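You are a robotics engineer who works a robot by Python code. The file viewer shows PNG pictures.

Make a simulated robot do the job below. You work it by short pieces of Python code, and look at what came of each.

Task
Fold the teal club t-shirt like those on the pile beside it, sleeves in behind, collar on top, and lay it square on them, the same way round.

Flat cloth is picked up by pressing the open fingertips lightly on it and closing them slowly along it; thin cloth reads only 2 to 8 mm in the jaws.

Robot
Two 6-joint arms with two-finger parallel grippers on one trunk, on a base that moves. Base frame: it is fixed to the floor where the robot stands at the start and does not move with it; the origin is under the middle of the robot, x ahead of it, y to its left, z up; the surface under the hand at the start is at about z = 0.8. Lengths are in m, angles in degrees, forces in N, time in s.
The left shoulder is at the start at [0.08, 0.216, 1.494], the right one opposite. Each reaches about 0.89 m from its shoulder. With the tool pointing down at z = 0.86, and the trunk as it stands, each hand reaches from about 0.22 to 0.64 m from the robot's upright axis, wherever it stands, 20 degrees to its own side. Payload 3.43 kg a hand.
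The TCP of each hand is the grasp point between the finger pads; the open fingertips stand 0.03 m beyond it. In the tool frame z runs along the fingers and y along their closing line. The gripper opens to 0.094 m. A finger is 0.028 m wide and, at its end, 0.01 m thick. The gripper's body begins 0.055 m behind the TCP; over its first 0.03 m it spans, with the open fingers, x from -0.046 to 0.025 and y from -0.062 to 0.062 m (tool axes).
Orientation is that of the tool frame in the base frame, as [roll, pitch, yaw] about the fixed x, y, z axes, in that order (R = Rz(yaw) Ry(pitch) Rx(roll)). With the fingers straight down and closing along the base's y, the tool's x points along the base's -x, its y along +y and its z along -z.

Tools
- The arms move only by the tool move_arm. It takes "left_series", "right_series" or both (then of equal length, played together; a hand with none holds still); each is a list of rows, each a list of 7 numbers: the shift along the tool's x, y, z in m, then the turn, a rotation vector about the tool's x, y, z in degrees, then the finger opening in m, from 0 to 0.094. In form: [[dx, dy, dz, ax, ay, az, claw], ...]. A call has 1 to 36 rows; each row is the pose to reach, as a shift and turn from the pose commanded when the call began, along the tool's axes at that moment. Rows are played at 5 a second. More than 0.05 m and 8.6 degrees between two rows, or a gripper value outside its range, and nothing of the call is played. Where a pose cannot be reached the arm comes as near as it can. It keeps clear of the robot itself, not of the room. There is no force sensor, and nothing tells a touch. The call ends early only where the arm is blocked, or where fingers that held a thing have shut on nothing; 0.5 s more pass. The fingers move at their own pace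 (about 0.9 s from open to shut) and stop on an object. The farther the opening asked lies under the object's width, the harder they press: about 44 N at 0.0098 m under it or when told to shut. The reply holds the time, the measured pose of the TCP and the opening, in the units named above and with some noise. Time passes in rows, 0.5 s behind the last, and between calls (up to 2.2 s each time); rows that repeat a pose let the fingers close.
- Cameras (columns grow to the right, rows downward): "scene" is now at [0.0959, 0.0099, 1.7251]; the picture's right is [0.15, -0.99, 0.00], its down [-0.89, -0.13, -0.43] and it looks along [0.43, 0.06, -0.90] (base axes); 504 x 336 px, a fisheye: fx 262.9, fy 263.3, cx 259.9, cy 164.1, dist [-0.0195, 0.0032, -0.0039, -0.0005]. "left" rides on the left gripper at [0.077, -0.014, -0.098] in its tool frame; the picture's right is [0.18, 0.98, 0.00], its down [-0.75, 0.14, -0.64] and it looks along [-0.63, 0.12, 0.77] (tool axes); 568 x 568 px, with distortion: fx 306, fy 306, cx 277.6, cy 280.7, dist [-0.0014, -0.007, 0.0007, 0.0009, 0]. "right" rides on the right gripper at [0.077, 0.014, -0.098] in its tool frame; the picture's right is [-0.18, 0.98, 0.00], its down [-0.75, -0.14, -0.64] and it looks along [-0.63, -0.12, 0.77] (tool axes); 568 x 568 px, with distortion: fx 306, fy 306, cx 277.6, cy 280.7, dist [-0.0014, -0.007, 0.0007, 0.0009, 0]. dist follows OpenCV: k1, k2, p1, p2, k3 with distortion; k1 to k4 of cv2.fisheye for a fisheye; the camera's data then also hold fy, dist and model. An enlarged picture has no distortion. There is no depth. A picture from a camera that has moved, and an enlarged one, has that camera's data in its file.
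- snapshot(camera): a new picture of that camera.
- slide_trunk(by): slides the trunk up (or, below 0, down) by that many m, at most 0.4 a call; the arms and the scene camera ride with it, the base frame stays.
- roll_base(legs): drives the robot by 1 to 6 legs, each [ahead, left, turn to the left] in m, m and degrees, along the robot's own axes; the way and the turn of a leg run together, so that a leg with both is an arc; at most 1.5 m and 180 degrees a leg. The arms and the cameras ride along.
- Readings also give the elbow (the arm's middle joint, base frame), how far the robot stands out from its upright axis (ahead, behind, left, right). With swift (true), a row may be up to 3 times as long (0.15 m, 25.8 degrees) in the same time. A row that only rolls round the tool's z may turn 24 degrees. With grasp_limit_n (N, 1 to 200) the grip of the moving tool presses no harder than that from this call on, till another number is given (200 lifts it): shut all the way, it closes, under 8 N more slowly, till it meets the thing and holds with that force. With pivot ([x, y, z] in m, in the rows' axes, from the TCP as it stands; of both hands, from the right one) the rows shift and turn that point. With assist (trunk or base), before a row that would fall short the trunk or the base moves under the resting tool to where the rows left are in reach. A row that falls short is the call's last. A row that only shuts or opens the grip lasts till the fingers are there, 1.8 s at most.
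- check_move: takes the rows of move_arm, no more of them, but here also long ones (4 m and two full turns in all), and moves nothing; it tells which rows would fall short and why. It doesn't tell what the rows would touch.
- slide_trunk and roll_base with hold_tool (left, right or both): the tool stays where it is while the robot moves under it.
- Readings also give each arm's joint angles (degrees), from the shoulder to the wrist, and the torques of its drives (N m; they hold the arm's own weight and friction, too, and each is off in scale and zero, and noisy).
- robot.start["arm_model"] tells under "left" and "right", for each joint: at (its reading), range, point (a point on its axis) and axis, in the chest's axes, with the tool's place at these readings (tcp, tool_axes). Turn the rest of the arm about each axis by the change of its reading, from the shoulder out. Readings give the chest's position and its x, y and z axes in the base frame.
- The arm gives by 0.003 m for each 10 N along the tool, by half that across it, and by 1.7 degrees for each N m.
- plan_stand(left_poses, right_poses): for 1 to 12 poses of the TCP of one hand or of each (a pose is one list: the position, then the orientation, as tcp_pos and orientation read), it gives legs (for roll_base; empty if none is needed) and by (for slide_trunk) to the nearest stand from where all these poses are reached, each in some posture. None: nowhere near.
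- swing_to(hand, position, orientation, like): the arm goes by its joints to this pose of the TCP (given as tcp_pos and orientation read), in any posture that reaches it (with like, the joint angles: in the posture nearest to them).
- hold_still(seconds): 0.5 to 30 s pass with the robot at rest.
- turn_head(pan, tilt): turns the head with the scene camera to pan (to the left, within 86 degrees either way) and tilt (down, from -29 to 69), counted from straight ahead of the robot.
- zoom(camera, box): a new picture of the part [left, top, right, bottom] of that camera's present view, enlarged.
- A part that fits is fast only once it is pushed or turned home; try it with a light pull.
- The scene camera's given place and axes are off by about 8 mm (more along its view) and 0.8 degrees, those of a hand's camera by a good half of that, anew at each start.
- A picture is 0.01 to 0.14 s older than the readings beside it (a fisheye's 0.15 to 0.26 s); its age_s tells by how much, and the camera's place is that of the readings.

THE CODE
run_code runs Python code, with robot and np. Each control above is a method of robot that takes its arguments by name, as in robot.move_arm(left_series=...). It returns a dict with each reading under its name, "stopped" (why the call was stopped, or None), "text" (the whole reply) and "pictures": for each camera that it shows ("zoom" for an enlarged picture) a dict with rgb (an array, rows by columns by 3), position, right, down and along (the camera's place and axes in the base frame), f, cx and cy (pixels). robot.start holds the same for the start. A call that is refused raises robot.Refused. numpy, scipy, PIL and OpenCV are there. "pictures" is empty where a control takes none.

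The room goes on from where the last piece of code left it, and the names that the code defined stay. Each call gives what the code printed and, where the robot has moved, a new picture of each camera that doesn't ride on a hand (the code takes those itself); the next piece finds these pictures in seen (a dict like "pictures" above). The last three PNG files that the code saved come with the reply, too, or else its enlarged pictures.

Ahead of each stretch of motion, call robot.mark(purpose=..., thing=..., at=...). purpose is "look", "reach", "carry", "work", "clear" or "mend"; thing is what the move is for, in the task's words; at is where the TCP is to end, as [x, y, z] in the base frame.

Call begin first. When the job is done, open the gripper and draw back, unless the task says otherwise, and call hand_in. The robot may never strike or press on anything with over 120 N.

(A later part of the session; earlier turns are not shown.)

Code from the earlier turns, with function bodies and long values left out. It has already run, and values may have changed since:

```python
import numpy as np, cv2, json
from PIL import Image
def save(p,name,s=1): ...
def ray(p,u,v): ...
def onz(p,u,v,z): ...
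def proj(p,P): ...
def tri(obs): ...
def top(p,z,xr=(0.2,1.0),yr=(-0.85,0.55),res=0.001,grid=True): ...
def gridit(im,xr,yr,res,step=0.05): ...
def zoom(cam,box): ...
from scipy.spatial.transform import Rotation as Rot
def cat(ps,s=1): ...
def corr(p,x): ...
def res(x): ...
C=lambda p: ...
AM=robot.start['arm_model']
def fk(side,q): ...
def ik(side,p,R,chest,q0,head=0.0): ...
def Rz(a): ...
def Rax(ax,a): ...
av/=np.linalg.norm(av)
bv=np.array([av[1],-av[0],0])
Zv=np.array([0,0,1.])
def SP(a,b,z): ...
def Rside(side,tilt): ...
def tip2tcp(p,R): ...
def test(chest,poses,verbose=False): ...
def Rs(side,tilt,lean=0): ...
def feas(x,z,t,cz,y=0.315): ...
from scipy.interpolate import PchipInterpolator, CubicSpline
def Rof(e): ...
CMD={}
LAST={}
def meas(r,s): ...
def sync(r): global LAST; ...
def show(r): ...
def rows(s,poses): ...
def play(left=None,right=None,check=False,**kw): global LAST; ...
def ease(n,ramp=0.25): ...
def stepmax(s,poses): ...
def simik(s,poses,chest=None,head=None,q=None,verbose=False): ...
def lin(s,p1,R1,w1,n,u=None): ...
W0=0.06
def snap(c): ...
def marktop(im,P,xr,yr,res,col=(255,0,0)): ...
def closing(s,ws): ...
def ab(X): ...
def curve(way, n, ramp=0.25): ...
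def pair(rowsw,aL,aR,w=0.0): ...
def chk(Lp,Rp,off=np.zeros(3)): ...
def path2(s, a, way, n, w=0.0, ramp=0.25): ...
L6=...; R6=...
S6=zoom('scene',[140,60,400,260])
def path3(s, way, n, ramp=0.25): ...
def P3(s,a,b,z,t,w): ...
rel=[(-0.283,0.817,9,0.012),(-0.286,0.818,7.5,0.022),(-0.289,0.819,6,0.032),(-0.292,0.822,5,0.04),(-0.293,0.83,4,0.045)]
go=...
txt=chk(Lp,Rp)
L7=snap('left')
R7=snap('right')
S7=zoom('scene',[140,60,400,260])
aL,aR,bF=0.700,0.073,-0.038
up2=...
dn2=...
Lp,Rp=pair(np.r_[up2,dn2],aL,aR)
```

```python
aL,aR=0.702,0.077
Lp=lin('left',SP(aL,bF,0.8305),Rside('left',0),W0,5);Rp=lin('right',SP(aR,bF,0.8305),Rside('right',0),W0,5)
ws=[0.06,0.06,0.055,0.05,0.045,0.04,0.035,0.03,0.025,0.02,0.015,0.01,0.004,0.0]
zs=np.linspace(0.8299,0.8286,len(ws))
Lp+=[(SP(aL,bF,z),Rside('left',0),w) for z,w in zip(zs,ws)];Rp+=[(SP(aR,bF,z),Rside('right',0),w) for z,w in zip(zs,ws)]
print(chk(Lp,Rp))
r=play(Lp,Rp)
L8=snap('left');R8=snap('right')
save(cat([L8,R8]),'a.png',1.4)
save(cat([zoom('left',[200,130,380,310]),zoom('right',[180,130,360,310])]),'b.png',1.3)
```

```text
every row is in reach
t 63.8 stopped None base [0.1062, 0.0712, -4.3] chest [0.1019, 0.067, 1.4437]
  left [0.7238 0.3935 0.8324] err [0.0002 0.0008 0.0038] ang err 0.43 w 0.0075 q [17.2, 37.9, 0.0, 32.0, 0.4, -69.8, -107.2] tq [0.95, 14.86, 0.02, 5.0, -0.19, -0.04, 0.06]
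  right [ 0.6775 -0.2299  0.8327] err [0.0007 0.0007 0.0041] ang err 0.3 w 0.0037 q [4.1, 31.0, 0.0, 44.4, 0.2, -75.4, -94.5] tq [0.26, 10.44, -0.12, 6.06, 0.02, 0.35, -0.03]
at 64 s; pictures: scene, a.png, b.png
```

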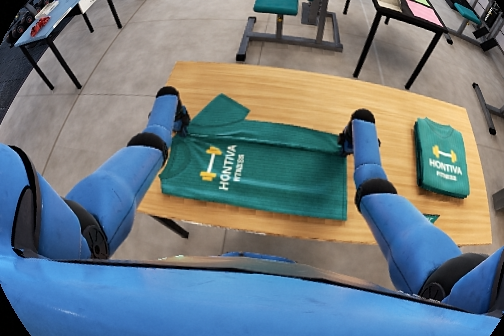

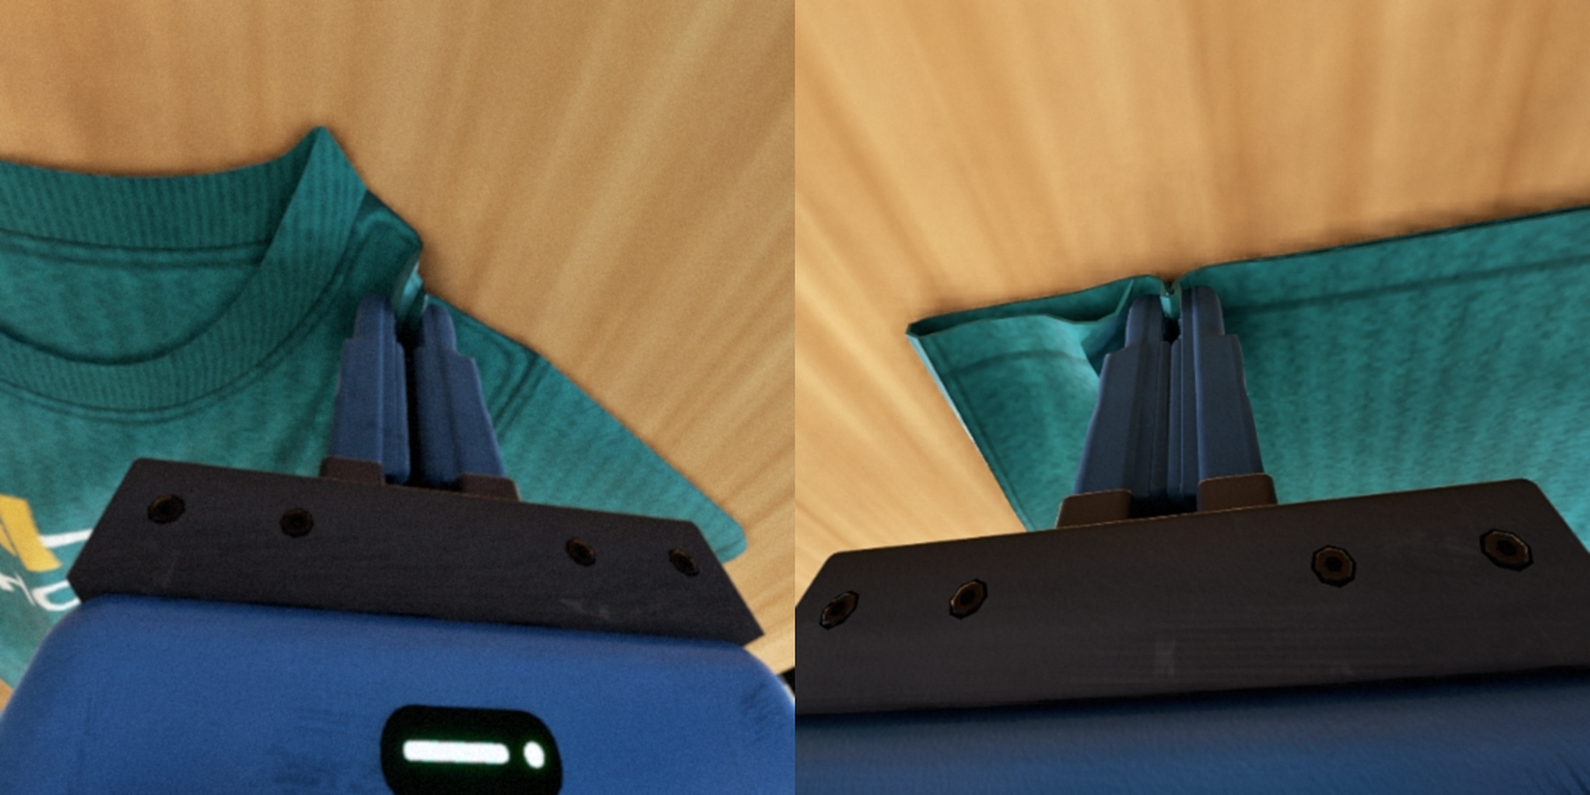

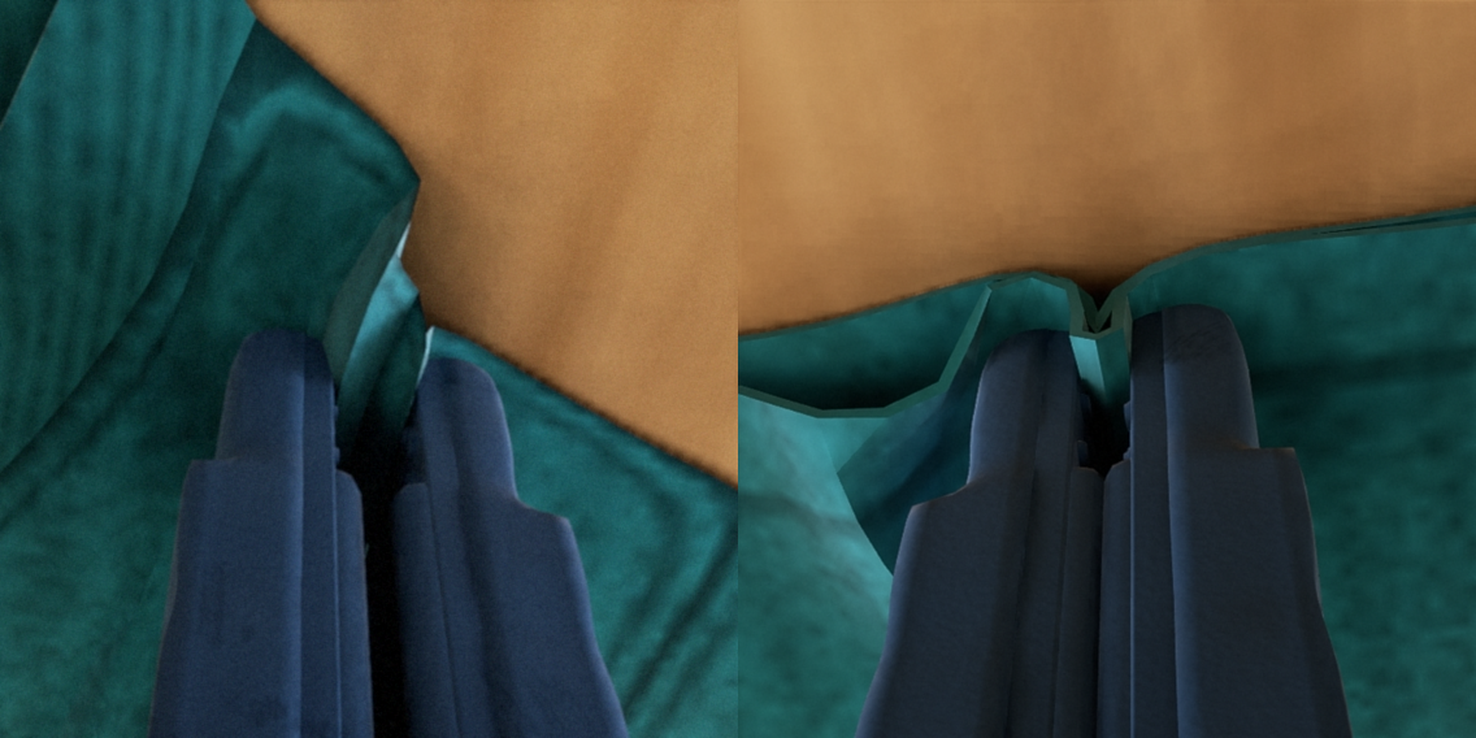

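```python
S8=zoom('scene',[140,60,400,260])
print('far hem',ab(onz(R8,(908-795)/1.4,327/1.4,0.806)),'col',ab(onz(L8,321/1.4,126/1.4,0.808)),'sh',ab(onz(L8,537/1.4,350/1.4,0.805)))
up2=curve([[0,bF,0.7995,0,0],[0,bF-0.02,0.835,0,0.001],[0,-0.16,0.935,8,0.003],[0,-0.24,1.005,19,0.003],[0,-0.268,1.042,23,0.003]],16)
Lp,Rp=pair(up2,aL,aR)
txt=chk(Lp,Rp);print(txt,stepmax('left',Lp))
if txt.startswith('every row'):
    robot.mark(purpose='work',thing='teal club t-shirt: fold the far side and sleeve in behind',at=[float(x) for x in SP(aL,-0.055,0.85)])
    r=play(Lp,Rp)
    L9=snap('left');R9=snap('right')
    save(cat([L9,R9]),'a.png',1.4)
    S9=zoom('scene',[120,60,420,270]);save(S9,'b.png',2)
```

```text
far hem [0.0585 0.0542 0.806 ] col [ 0.76   -0.0654  0.808 ] sh [0.7054 0.0149 0.805 ]
every row is in reach (np.float64(0.0274), np.float64(2.95))
t 67.6 stopped None base [0.1062, 0.0712, -4.3] chest [0.1042, 0.0667, 1.4437]
  left [0.4821 0.4131 1.0702] err [-0.0006  0.0008  0.0006] ang err 0.5 w 0.007 q [39.9, -8.5, 0.0, 139.2, 15.8, -111.9, -121.0] tq [-0.29, 6.27, 0.43, 6.54, 0.05, 0.67, 0.06]
  right [ 0.4365 -0.2146  1.0693] err [ 0.0008 -0.0006 -0.0003] ang err 0.58 w 0.0035 q [12.0, -17.1, 0.0, 146.3, 5.4, -107.0, -99.7] tq [0.31, 2.58, -0.17, 8.34, -0.09, 0.34, -0.01]
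at 68 s; pictures: scene, a.png, b.png
```

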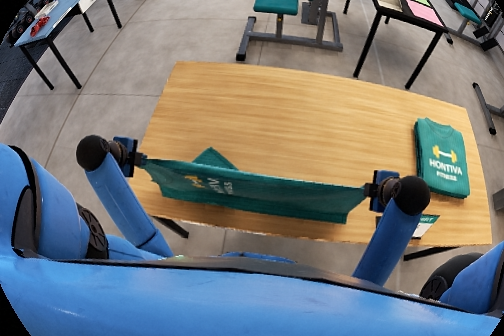

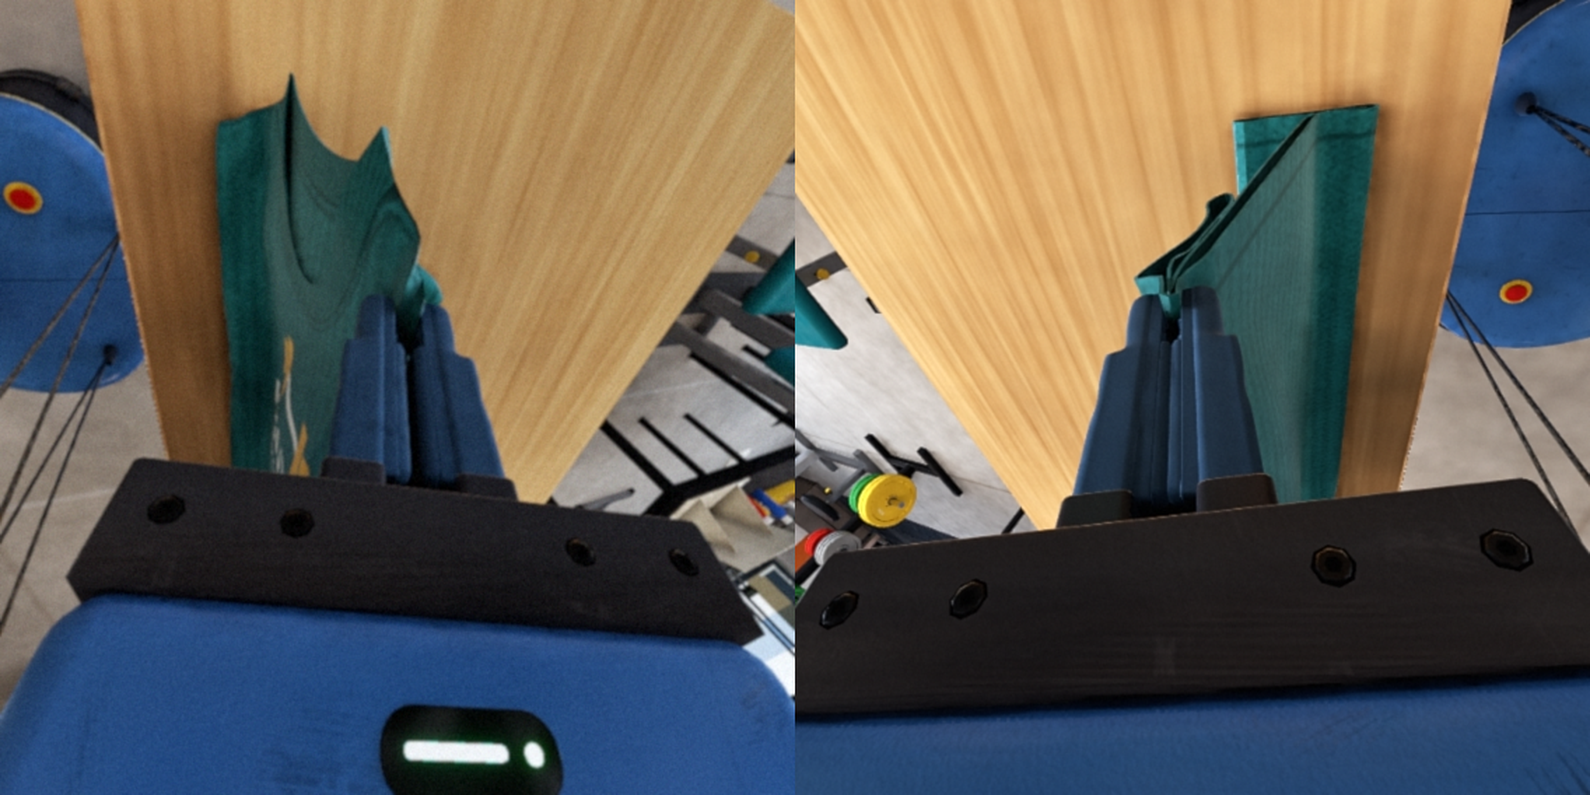

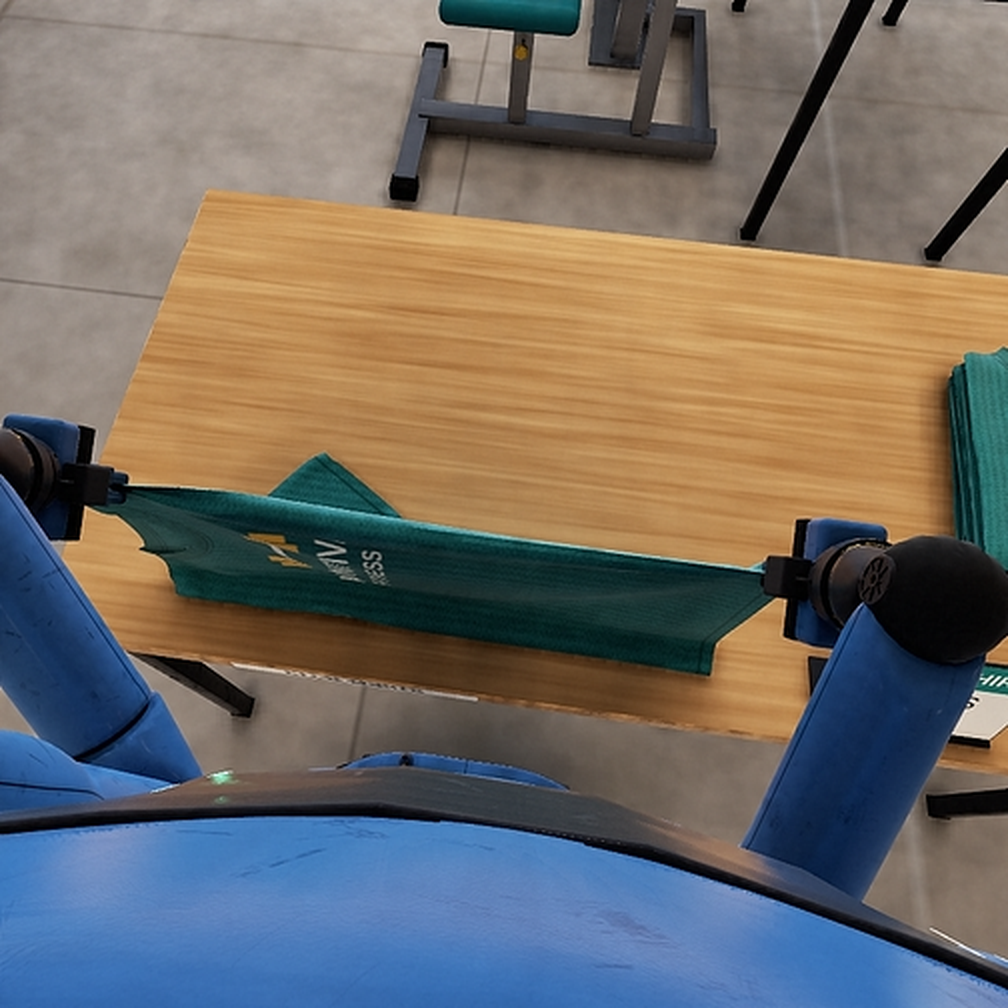

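```python
s9=S9['rgb'].shape[0]/1008
print('sleeve tip',ab(onz(C(S9),325*s9,453*s9,0.804)),'near fold hem',ab(onz(C(S9),711*s9,675*s9,0.805)),'near fold sh',ab(onz(C(S9),177*s9,596*s9,0.805)))
print('R: fold',ab(onz(R9,(1378-795)/1.4,105/1.4,0.805)),'flap edge',ab(onz(R9,(1234-795)/1.4,121/1.4,0.805)),'L fold',ab(onz(L9,218/1.4,123/1.4,0.805)))
save(cat([zoom('left',[140,40,400,360]),zoom('right',[200,50,440,290])]),'a.png',1.3)
save(zoom('scene',[140,130,270,230]),'b.png',1.8)
```

```text
sleeve tip [ 0.5813 -0.0774  0.804 ] near fold hem [ 0.0604 -0.3092  0.805 ] near fold sh [ 0.7191 -0.303   0.805 ]
R: fold [ 0.0565 -0.3095  0.805 ] flap edge [ 0.0543 -0.2127  0.805 ] L fold [ 0.7148 -0.2965  0.805 ]
at 68 s; pictures: a.png, b.png
```

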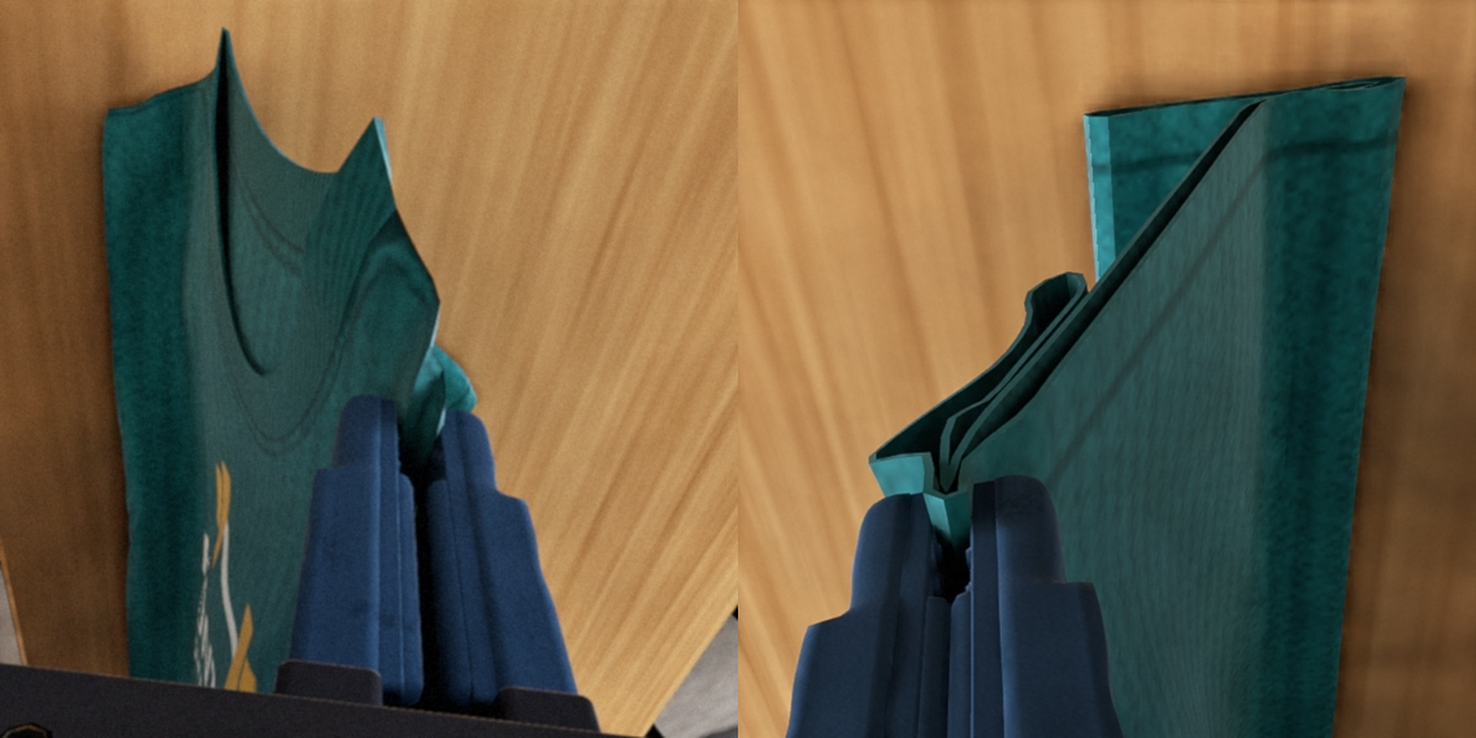

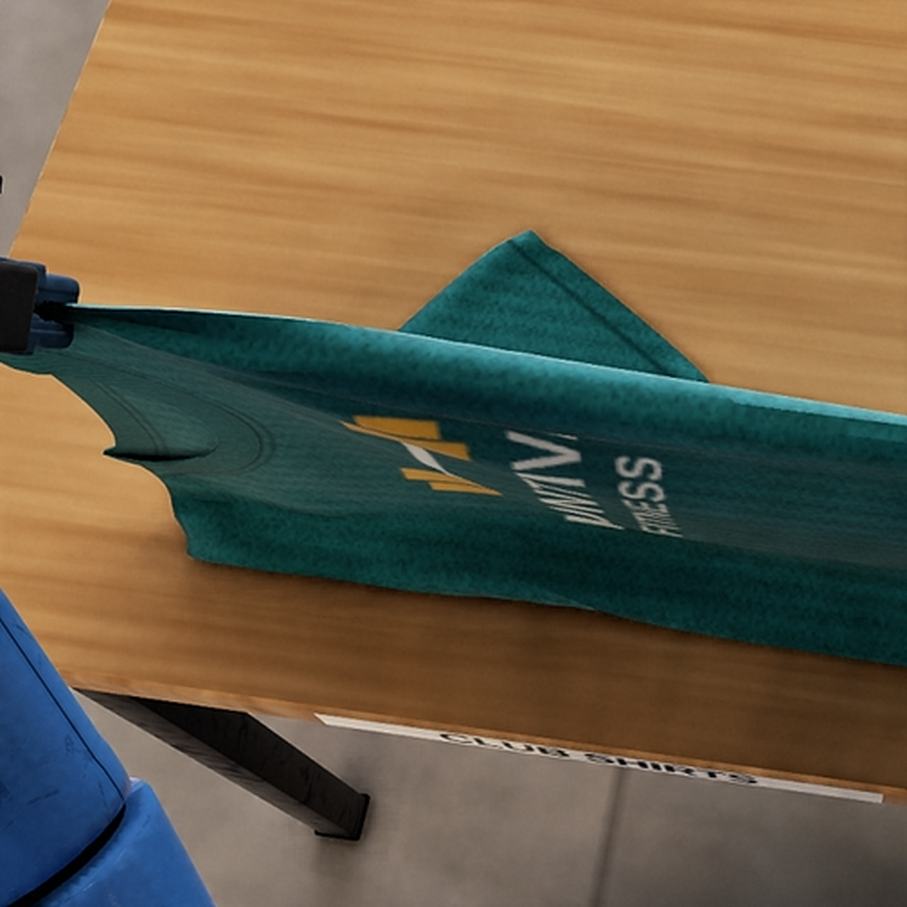

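```python
dnL=curve([[0,-0.268,1.042,23,0.003],[0,-0.24,1.005,15,0.003],[0,-0.165,0.915,-3,0.003],[0,-0.09,0.845,-12,0.003],[0,-0.058,0.82,-10,0.003]],19)
dnR=curve([[0,-0.268,1.042,23,0.003],[0,-0.24,1.005,15,0.003],[0,-0.163,0.915,-3,0.003],[0,-0.085,0.845,-12,0.003],[0,-0.051,0.82,-10,0.003]],19)
Lp,_=pair(dnL,aL,aR);_,Rp=pair(dnR,aL,aR)
txt=chk(Lp,Rp);print(txt,stepmax('left',Lp))
if txt.startswith('every row'):
    r=play(Lp,Rp)
    L10=snap('left');R10=snap('right')
    save(cat([L10,R10]),'a.png',1.4)
    S10=zoom('scene',[140,60,400,260]);save(S10,'b.png',2)
```

```text
every row is in reach (np.float64(0.0212), np.float64(3.4))
t 72.7 stopped None base [0.1062, 0.0712, -4.3] chest [0.1044, 0.0668, 1.4437]
  left [0.7091 0.3955 0.8494] err [ 0.0001  0.0002 -0.0001] ang err 0.33 w 0.007 q [16.6, 44.7, 0.0, 21.8, -2.9, -76.4, -105.4] tq [0.02, 18.55, -0.06, 6.27, -0.16, -0.09, 0.09]
  right [ 0.6698 -0.2308  0.8493] err [ 0.0008  0.0007 -0.0002] ang err 0.3 w 0.0035 q [4.0, 37.5, 0.0, 35.6, -0.5, -83.1, -94.2] tq [0.47, 13.12, -0.07, 8.59, -0.13, -0.22, 0.02]
at 73 s; pictures: scene, a.png, b.png
```

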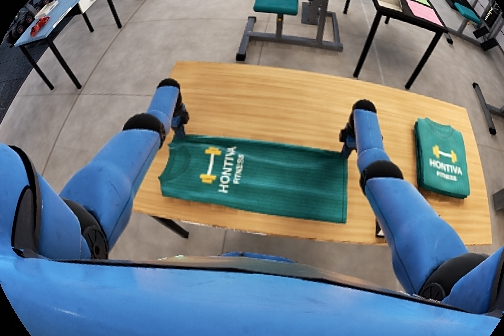

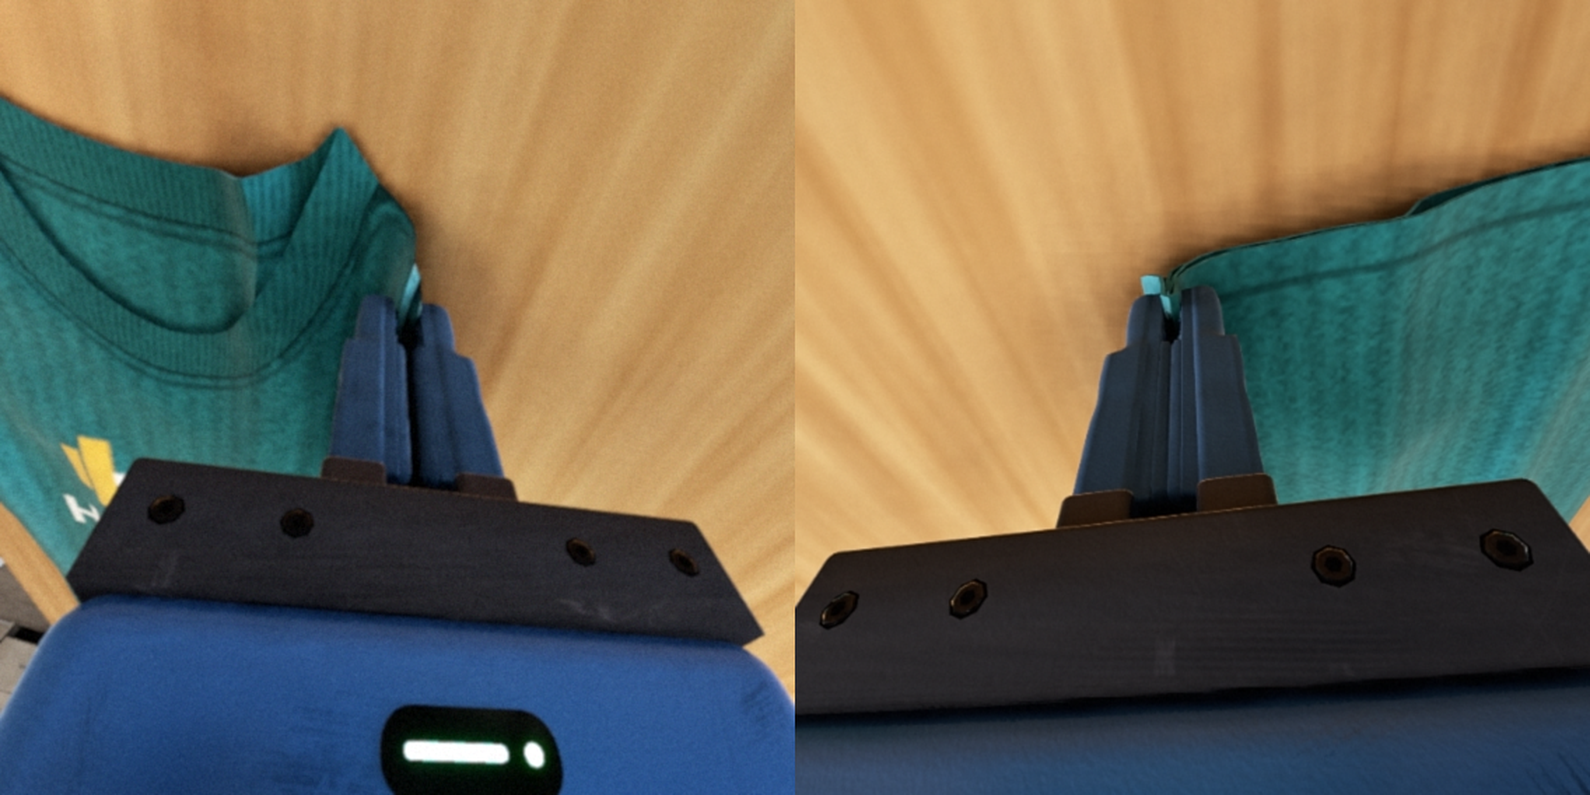

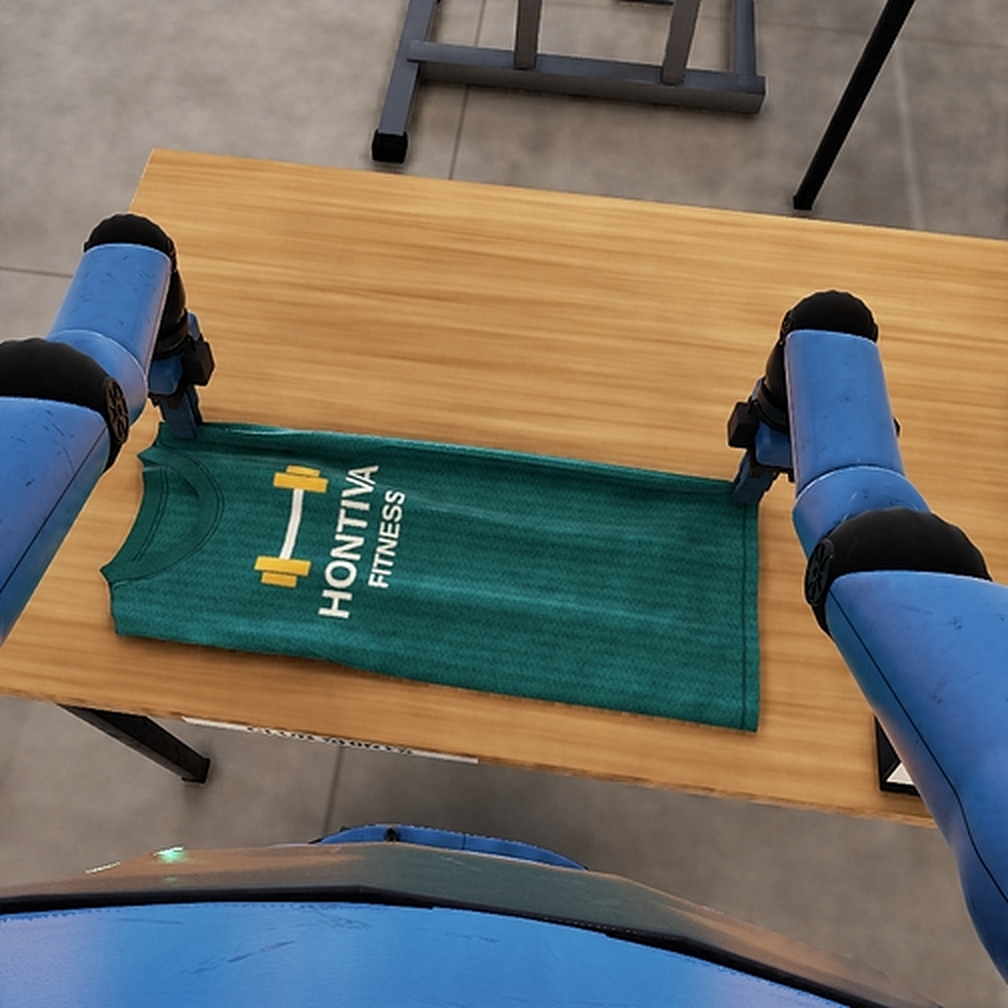

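```python
def Rmid(side,psi=0,tilt=0,lean=0,flip=False):
    # psi: turn of the shirt about z; tilt: fingers toward the collar; lean: fingers toward the far edge
    x=bv if flip else -bv
    R0=np.stack([x,np.cross(-Zv,x),-Zv],1)
    return Rz(psi)@Rax(bv,tilt)@Rax(av,-lean)@R0
print(Rmid('left',0,30)[:,2],Rmid('left',0,0,30)[:,2])
def ikb(s,tip,R,B,h,cz):
    ch=np.array([B[0],B[1],cz]);best=None
    for j6 in (0,120,-120):
        q,e,ea=ik(s,tip2tcp(tip,R),R,ch,[0,24,0,80,0,-90,j6],h)
        if e<0.0005 and ea<0.1: return q
    return None
def segd(p1,p2,q1,q2):
    t=np.linspace(0,1,15)[:,None];A=p1+t*(p2-p1);B=q1+t*(q2-q1)
    return np.linalg.norm(A[:,None]-B[None],axis=2).min()
def armsep(qL,qR):
    ch=[]
    for s,q in (('left',qL),('right',qR)):
        p,R,el,wr=fk(s,q);ch.append([np.array(AM[s]['point'][1]),el,wr,p])
    return min(segd(ch[0][i],ch[0][i+1],ch[1][j],ch[1][j+1]) for i in range(3) for j in range(3))
aM=0.39;bN,bFr=-0.283,-0.057
import itertools
out=[]
for h,aB,bB in itertools.product((0,20,35,50),(0.15,0.25,0.335,0.42),(-0.63,-0.70)):
    B=SP(aB,bB,0);H=h-4.3
    ok=None
    for cz in (1.44,1.38,1.32,1.26):
        qL=ikb('left',SP(aM,bN,0.80),Rmid('left'),B,H,cz);qR=ikb('right',SP(aM,bFr,0.80),Rmid('right'),B,H,cz)
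        if qL is not None and qR is not None and qR[3]>22: ok=cz;break
    if ok is None: continue
    rr=[]
    for s,b in (('left',bN),('right',bFr)):
        f=None
        for lean in (0,8,16,24,32):
            for tilt in (0,15,30,45):
                q=ikb(s,SP(aM,b,1.14),Rmid(s,0,tilt,lean),B,H,1.505)
                if q is not None: f=(lean,tilt,q);break
            if f: break
        rr.append(f)
    print(h,aB,bB,'cz',ok,'sep',round(armsep(qL,qR),3),'yawL',round(qL[0]),[None if f is None else f[:2] for f in rr],None if None in rr else round(armsep(rr[0][2],rr[1][2]),3))
```

```text
[ 0.0374  0.4986 -0.866 ] [ 0.4986 -0.0374 -0.866 ]
0 0.25 -0.63 cz 1.32 sep 0.139 yawL -16 [None, (0, 0)] None
0 0.335 -0.63 cz 1.38 sep 0.121 yawL -31 [(32, 0), (0, 15)] 0.169
0 0.42 -0.63 cz 1.44 sep 0.115 yawL -43 [(32, 0), (0, 30)] 0.154
0 0.42 -0.7 cz 1.32 sep 0.078 yawL -36 [(32, 0), (0, 0)] 0.098
20 0.15 -0.63 cz 1.32 sep 0.16 yawL -18 [(24, 0), (0, 0)] 0.202
20 0.25 -0.63 cz 1.44 sep 0.153 yawL -35 [(32, 0), (0, 30)] 0.221
20 0.25 -0.7 cz 1.38 sep 0.145 yawL -32 [(24, 0), (0, 0)] 0.155
20 0.335 -0.63 cz 1.44 sep 0.121 yawL -47 [(32, 0), (0, 30)] 0.181
20 0.335 -0.7 cz 1.44 sep 0.139 yawL -43 [(24, 0), (0, 30)] 0.174
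20 0.42 -0.63 cz 1.44 sep 0.086 yawL -57 [(32, 0), (0, 45)] 0.149
20 0.42 -0.7 cz 1.44 sep 0.099 yawL -52 [(24, 0), (0, 45)] 0.155
35 0.15 -0.63 cz 1.44 sep 0.172 yawL -33 [(16, 45), (0, 30)] 0.142
35 0.15 -0.7 cz 1.38 sep 0.16 yawL -33 [(8, 45), (0, 0)] 0.043
35 0.25 -0.63 cz 1.44 sep 0.138 yawL -46 [(24, 0), (0, 30)] 0.204
35 0.25 -0.7 cz 1.44 sep 0.139 yawL -45 [(16, 45), (0, 30)] 0.074
35 0.335 -0.63 cz 1.44 sep 0.105 yawL -57 [(24, 0), (0, 45)] 0.179
35 0.335 -0.7 cz 1.44 sep 0.104 yawL -54 [(24, 0), (0, 45)] 0.177
35 0.42 -0.63 cz 1.44 sep 0.068 yawL -67 [(24, 0), (8, 45)] 0.111
35 0.42 -0.7 cz 1.44 sep 0.072 yawL -63 [(16, 0), (8, 45)] 0.132
50 0.15 -0.63 cz 1.44 sep 0.157 yawL -45 [(8, 45), (0, 30)] 0.112
50 0.15 -0.7 cz 1.44 sep 0.154 yawL -46 [(0, 45), (0, 30)] 0.087
50 0.25 -0.63 cz 1.44 sep 0.123 yawL -57 [(16, 45), (0, 45)] 0.055
50 0.25 -0.7 cz 1.44 sep 0.116 yawL -56 [(8, 45), (0, 45)] 0.071
50 0.335 -0.63 cz 1.44 sep 0.085 yawL -67 [(24, 0), (8, 45)] 0.136
50 0.335 -0.7 cz 1.44 sep 0.081 yawL -65 [(8, 45), (0, 45)] 0.023
50 0.42 -0.63 cz 1.44 sep 0.043 yawL -76 [(16, 0), (16, 45)] 0.072
50 0.42 -0.7 cz 1.38 sep 0.025 yawL -73 [(0, 30), (16, 30)] 0.031
at 73 s; pictures: none, as the robot has not moved
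```

```python
def crop(p,box,s): 
    im=Image.fromarray(p['rgb']).crop(box);return np.array(im.resize((int(im.width*s),int(im.height*s)),Image.LANCZOS))
save(np.concatenate([crop(L6,(0,0,200,568),1.7),crop(L9,(0,0,200,568),1.7),crop(R6,(368,0,568,568),1.7),crop(R9,(368,0,568,568),1.7)],1),'a.png')
Bc=np.array([0.1062,0.0712,0])
def rel(X): return np.round([(X-Bc)@bv,(X-Bc)@av,X[2]],3)
for z in (0.2,0.3,0.4):
    print(z,'L anchor',rel(onz(L9,110/1.4,355/1.4,z)),'R anchor',rel(onz(R9,(1527-795)/1.4,103/1.4,z)),'button L',rel(onz(L9,22/1.4,198/1.4,z)),'R',rel(onz(R9,(1516-795)/1.4,291/1.4,z)))
print(tri([(L9,22/1.4,198/1.4),(R9,(1516-795)/1.4,291/1.4)]))
```

```text
0.2 L anchor [ 0.132 -0.235  0.2  ] R anchor [ 0.133 -0.152  0.2  ] button L [0.064 0.112 0.2  ] R [0.065 0.18  0.2  ]
0.3 L anchor [ 0.15  -0.164  0.3  ] R anchor [ 0.151 -0.172  0.3  ] button L [0.089 0.147 0.3  ] R [0.09  0.126 0.3  ]
0.4 L anchor [ 0.167 -0.093  0.4  ] R anchor [ 0.168 -0.191  0.4  ] button L [0.113 0.182 0.4  ] R [0.114 0.072 0.4  ]
(array([0.1997, 0.2034, 0.2764]), [0.0005, 0.0005])
at 73 s; pictures: a.png
```

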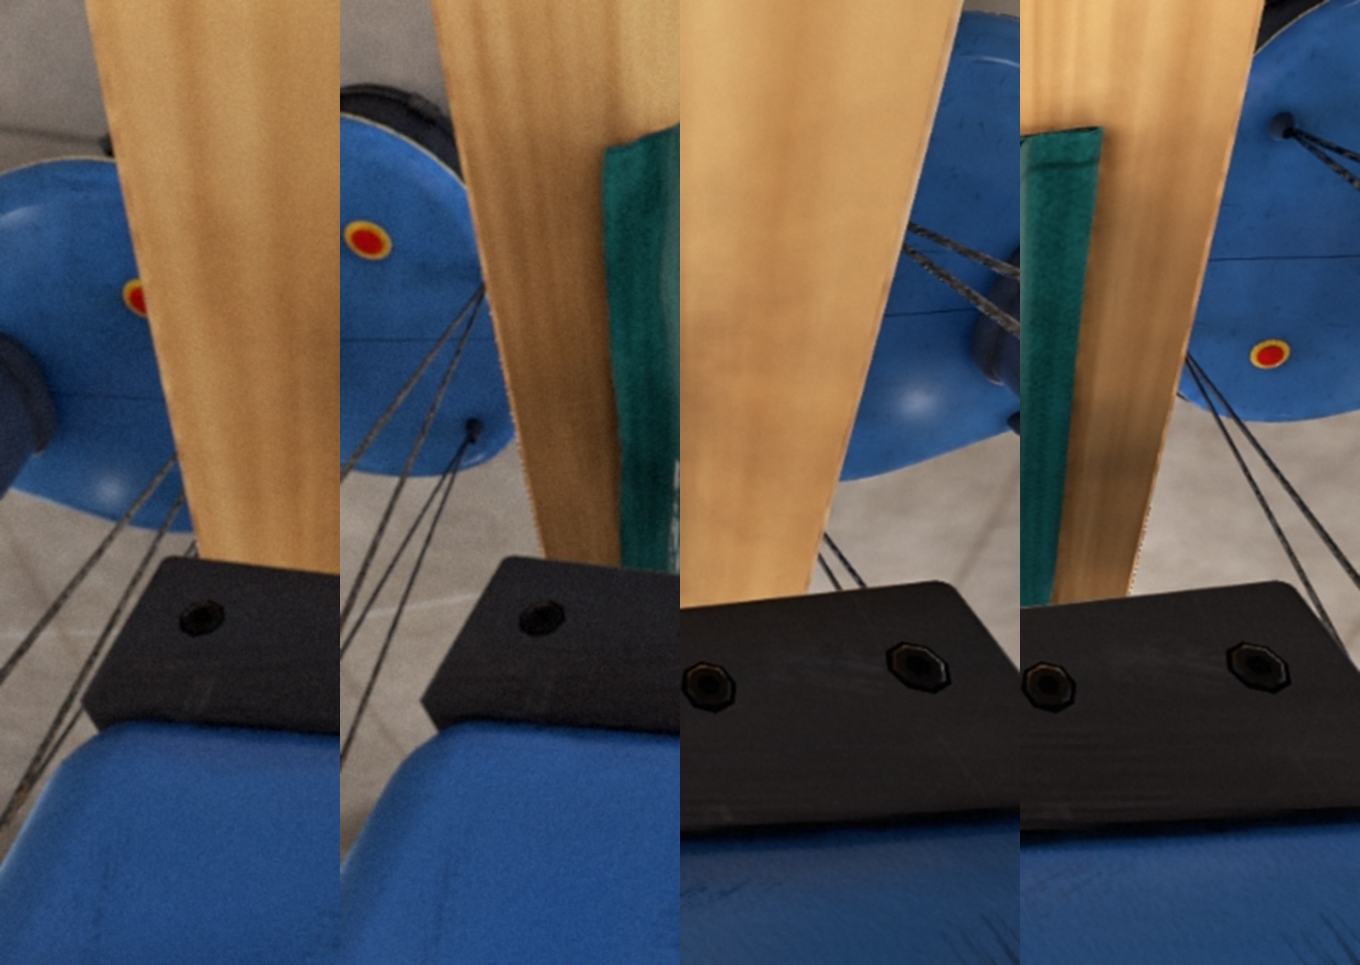

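```python
def emu(P,B,H,cz):
    x,y,h=LAST['robot x, y, heading'];c0=LAST['chest position'][2]
    Rr=Rz(h-H)
    return [(np.array([x,y,c0-cz])+Rr@(p-np.array([B[0],B[1],0])),Rr@R,w) for p,R,w in P]
def chk2(Lp,Rp,B,H,cz): return chk(emu(Lp,B,H,cz),emu(Rp,B,H,cz))
def M(s,z,tilt=0,lean=0,w=0.0,b=None,flip=False):
    R=Rmid(s,0,tilt,lean,flip);return (tip2tcp(SP(aM,(bN if s=='left' else bFr) if b is None else b,z),R),R,w)
B3=SP(0.15,-0.645,0);H3=33-4.3
Lp=[M('left',0.9,w=0.06),M('left',0.85,w=0.06),M('left',0.8,w=0.06),M('left',0.8)]
Rp=[M('right',0.9,w=0.06),M('right',0.85,w=0.06),M('right',0.8,w=0.06),M('right',0.8)]
print(chk2(Lp,Rp,B3,H3,1.444))
simik('left',Lp,[B3[0],B3[1],1.444],H3,[-30,20,0,80,0,-90,0],True);simik('right',Rp,[B3[0],B3[1],1.444],H3,[0,20,0,80,0,-90,0],True)
for tl,ll,tr in ((0,24,30),(15,20,25),(25,18,25),(30,18,30),(20,22,25)):
    zs=np.linspace(0.865,1.15,7);f=np.clip((zs-0.9)/(1.15-0.9),0,1)
    Lp=[M('left',z,tl*k,ll*k) for z,k in zip(zs,f)];Rp=[M('right',z,tr*k,0) for z,k in zip(zs,f)]
    print(tl,ll,tr,chk2(Lp,Rp,B3,H3,1.505)[:500])
    qL=simik('left',Lp,[B3[0],B3[1],1.505],H3,[-30,20,0,80,0,-90,0]);qR=simik('right',Rp,[B3[0],B3[1],1.505],H3,[0,20,0,80,0,-90,0])
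    print(np.round(qL[-1]),np.round(qR[-1]),[round(armsep(a,b),3) for a,b in zip(qL,qR)])
```

```text
right hand would fall short: row 3, 4 (row 3: the arm is stretched; short by 0.009 m and 0.0 degrees; the last pose is in reach with the trunk moved by -0.1 m; with assist the robot looks for a place from which the rows are in reach)
   left 0 [ -31.    9.    0.   95.    0. -104.   -2.] 0.0 0.0
   left 1 [-31.   9.   0.  86.   0. -95.  -2.] 0.0 0.0
   left 2 [-31.  10.   0.  76.   0. -86.  -2.] 0.0 0.0
   left 3 [-31.  10.   0.  76.   0. -86.  -2.] 0.0 0.0
   right 0 [-10.  34.   0.  57.  -0. -91.  43.] 0.0 0.0
   right 1 [-10.  37.   0.  44.  -0. -80.  43.] 0.0 0.0
   right 2 [-10.  47.   0.  12.  -0. -59.  43.] 0.001 0.9
   right 3 [-10.  47.   0.  12.  -0. -59.  43.] 0.001 0.9
0 24 30 right hand would fall short: row 1 (row 1: the arm is stretched; short by 0.005 m and 3.0 degrees; another posture of the arm reaches the last pose; with assist the robot looks for a place from which the rows are in reach)
   right 0 [-10.  48.   0.  12.  -0. -60.  43.] 0.0004 0.3
[ -30.    7.    0.  132.    1. -115.   -2.] [   0.   27.    0.   98.   26. -106.   44.] [np.float64(0.182), np.float64(0.167), np.float64(0.186), np.float64(0.205), np.float64(0.221), np.float64(0.234), np.float64(0.239)]
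15 20 25 left hand would fall short: row 7 (row 7: joint 5 at its end (1 is at the shoulder); short by 0.025 m and 2.0 degrees; the last pose is in reach with the trunk moved by 0.05 m; with assist the robot looks for a place from which the rows are in reach)
right hand would fall short: row 1 (row 1: the arm is stretched; short by 0.005 m and 3.0 degrees; another posture of the arm reaches the last pose; with assist the robot looks for a place from which the rows are in reach)
   left 6 [ -40.    8.    0.  130.  -19. -115.   -7.] 0.0012 2.2
   right 0 [-10.  48.   0.  12.  -0. -60.  43.] 0.0004 0.3
[ -40.    8.    0.  130.  -19. -115.   -7.] [  -2.   29.    0.   96.   22. -109.   45.] [np.float64(0.182), np.float64(0.164), np.float64(0.17), np.float64(0.18), np.float64(0.19), np.float64(0.2), np.float64(0.211)]
25 18 25 left hand would fall short: row 7 (row 7: joint 5 at its end (1 is at the shoulder); short by 0.025 m and 3.0 degrees; the last pose is in reach with the trunk moved by 0.05 m; with assist the robot looks for a place from which the rows are in reach)
right hand would fall short: row 1 (row 1: the arm is stretched; short by 0.005 m and 3.0 degrees; another posture of the arm reaches the last pose; with assist the robot looks for a place from which the rows are in reach)
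   left 6 [ -46.    8.    0.  126.  -31. -115.  -10.] 0.0011 2.2
   right 0 [-10.  48.   0.  12.  -0. -60.  43.] 0.0004 0.3
[ -46.    8.    0.  126.  -31. -115.  -10.] [  -2.   29.    0.   96.   22. -109.   45.] [np.float64(0.182), np.float64(0.162), np.float64(0.161), np.float64(0.166), np.float64(0.172), np.float64(0.179), np.float64(0.191)]
30 18 30 left hand would fall short: row 7 (row 7: joint 5 at its end (1 is at the shoulder); short by 0.01 m and 1.0 degrees; the last pose is in reach with the trunk moved by 0.05 m; with assist the robot looks for a place from which the rows are in reach)
right hand would fall short: row 1 (row 1: the arm is stretched; short by 0.005 m and 3.0 degrees; another posture of the arm reaches the last pose; with assist the robot looks for a place from which the rows are in reach)
   left 6 [ -49.    9.    0.  124.  -37. -115.  -11.] 0.0005 1.0
   right 0 [-10.  48.   0.  12.  -0. -60.  43.] 0.0004 0.3
[ -49.    9.    0.  124.  -37. -115.  -11.] [   0.   27.    0.   98.   26. -106.   44.] [np.float64(0.182), np.float64(0.162), np.float64(0.16), np.float64(0.163), np.float64(0.169), np.float64(0.178), np.float64(0.189)]
20 22 25 right hand would fall short: row 1 (row 1: the arm is stretched; short by 0.005 m and 3.0 degrees; another posture of the arm reaches the last pose; with assist the robot looks for a place from which the rows are in reach)
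   right 0 [-10.  48.   0.  12.  -0. -60.  43.] 0.0004 0.3
[ -43.    7.    0.  129.  -25. -114.   -8.] [  -2.   29.    0.   96.   22. -109.   45.] [np.float64(0.182), np.float64(0.163), np.float64(0.167), np.float64(0.176), np.float64(0.185), np.float64(0.194), np.float64(0.204)]
at 73 s; pictures: scene
```

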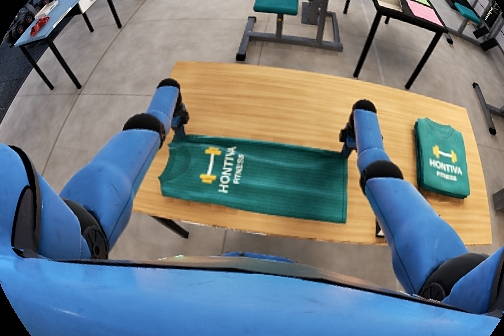

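```python
B3=SP(0.168,-0.634,0);H3=35-4.3
Lt=[M('left',0.875,w=0.06),M('left',0.8,w=0.06)];Rt=[M('right',0.875,w=0.06,flip=True),M('right',0.8,w=0.06,flip=True)]
print(chk2(Lt,Rt,B3,H3,1.444))
simik('right',Rt,[B3[0],B3[1],1.444],H3,[0,20,0,80,0,-90,-130],True)
def blend(start,ways,n,ramp=0.25):
    # smooth path of the TCP through poses (p,R,w)
    P=[start]+ways
    d=np.r_[0,np.cumsum([max(np.linalg.norm(a[0]-b[0]),np.degrees(Rot.from_matrix(a[1].T@b[1]).magnitude())*0.004,1e-4) for a,b in zip(P,P[1:])])];d/=d[-1]
    V=[np.r_[p,Rot.from_matrix(R@start[1].T).as_rotvec(),w] for p,R,w in P]
    c=PchipInterpolator(d,V)(np.minimum(ease(n,ramp),1))
    return [(v[:3],Rot.from_rotvec(v[3:6]).as_matrix()@start[1],v[6]) for v in c]
rel=[(0.002,0.8205,-9,0.012),(0.005,0.8215,-7.5,0.022),(0.008,0.823,-6,0.032),(0.011,0.827,-4.5,0.04),(0.013,0.837,-3,0.045)]
Lp=[P3('left',aL,-0.058+d,z,t,w) for d,z,t,w in rel];Rp=[P3('right',aR,-0.051+d,z,t,w) for d,z,t,w in rel]
Le=emu(Lt[:1],B3,H3,1.4437)[0];Re=emu(Rt[:1],B3,H3,1.4437)[0]
print(ab(Le[0]),ab(Re[0]))
Lp+=blend(Lp[-1],[P3('left',aL-0.01,-0.05,0.868,0,0.05),Le],15);Rp+=blend(Rp[-1],[P3('right',aR+0.005,-0.04,0.868,0,0.05),Re],15)
txt=chk(Lp,Rp);print(txt,stepmax('left',Lp),stepmax('right',Rp))
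if txt.startswith('every row'):
    robot.mark(purpose='reach',thing='teal club t-shirt (both edges at the middle line)',at=[float(x) for x in SP(aM,bN,0.835)])
    r=play(Lp,Rp)
    S11=zoom('scene',[140,90,400,250]);save(S11,'b.png',2)
    save(top(C(S11),0.81,xr=(0.3,0.85),yr=(-0.35,0.55),res=0.0007),'c.png')
```

```text
every row is in reach
   right 0 [  -7.   29.    0.   62.   -0.  -91. -138.] 0.0 0.0
   right 1 [  -7.   34.    0.   39.   -0.  -73. -138.] 0.0 0.0
[ 0.3157 -0.2148  0.905 ] [ 0.1861 -0.0297  0.905 ]
every row is in reach (np.float64(0.0477), np.float64(7.53)) (np.float64(0.0137), np.float64(7.78))
t 77.7 stopped None base [0.1062, 0.0712, -4.3] chest [0.1042, 0.0669, 1.4437]
  left [0.519  0.0211 0.9066] err [0.0006 0.0004 0.0016] ang err 0.2 w 0.0585 q [-34.1, 8.3, 0.0, 92.2, 0.2, -100.4, -0.7] tq [-0.35, 10.85, -0.11, 7.2, 0.12, 0.04, 0.11]
  right [ 0.6933 -0.1214  0.9057] err [-0.      0.001   0.0007] ang err 0.31 w 0.0585 q [-8.0, 29.2, 0.0, 61.2, 0.1, -90.4, -137.4] tq [0.71, 12.0, -0.16, 9.59, 0.05, -0.06, 0.03]
at 78 s; pictures: scene, b.png, c.png
```

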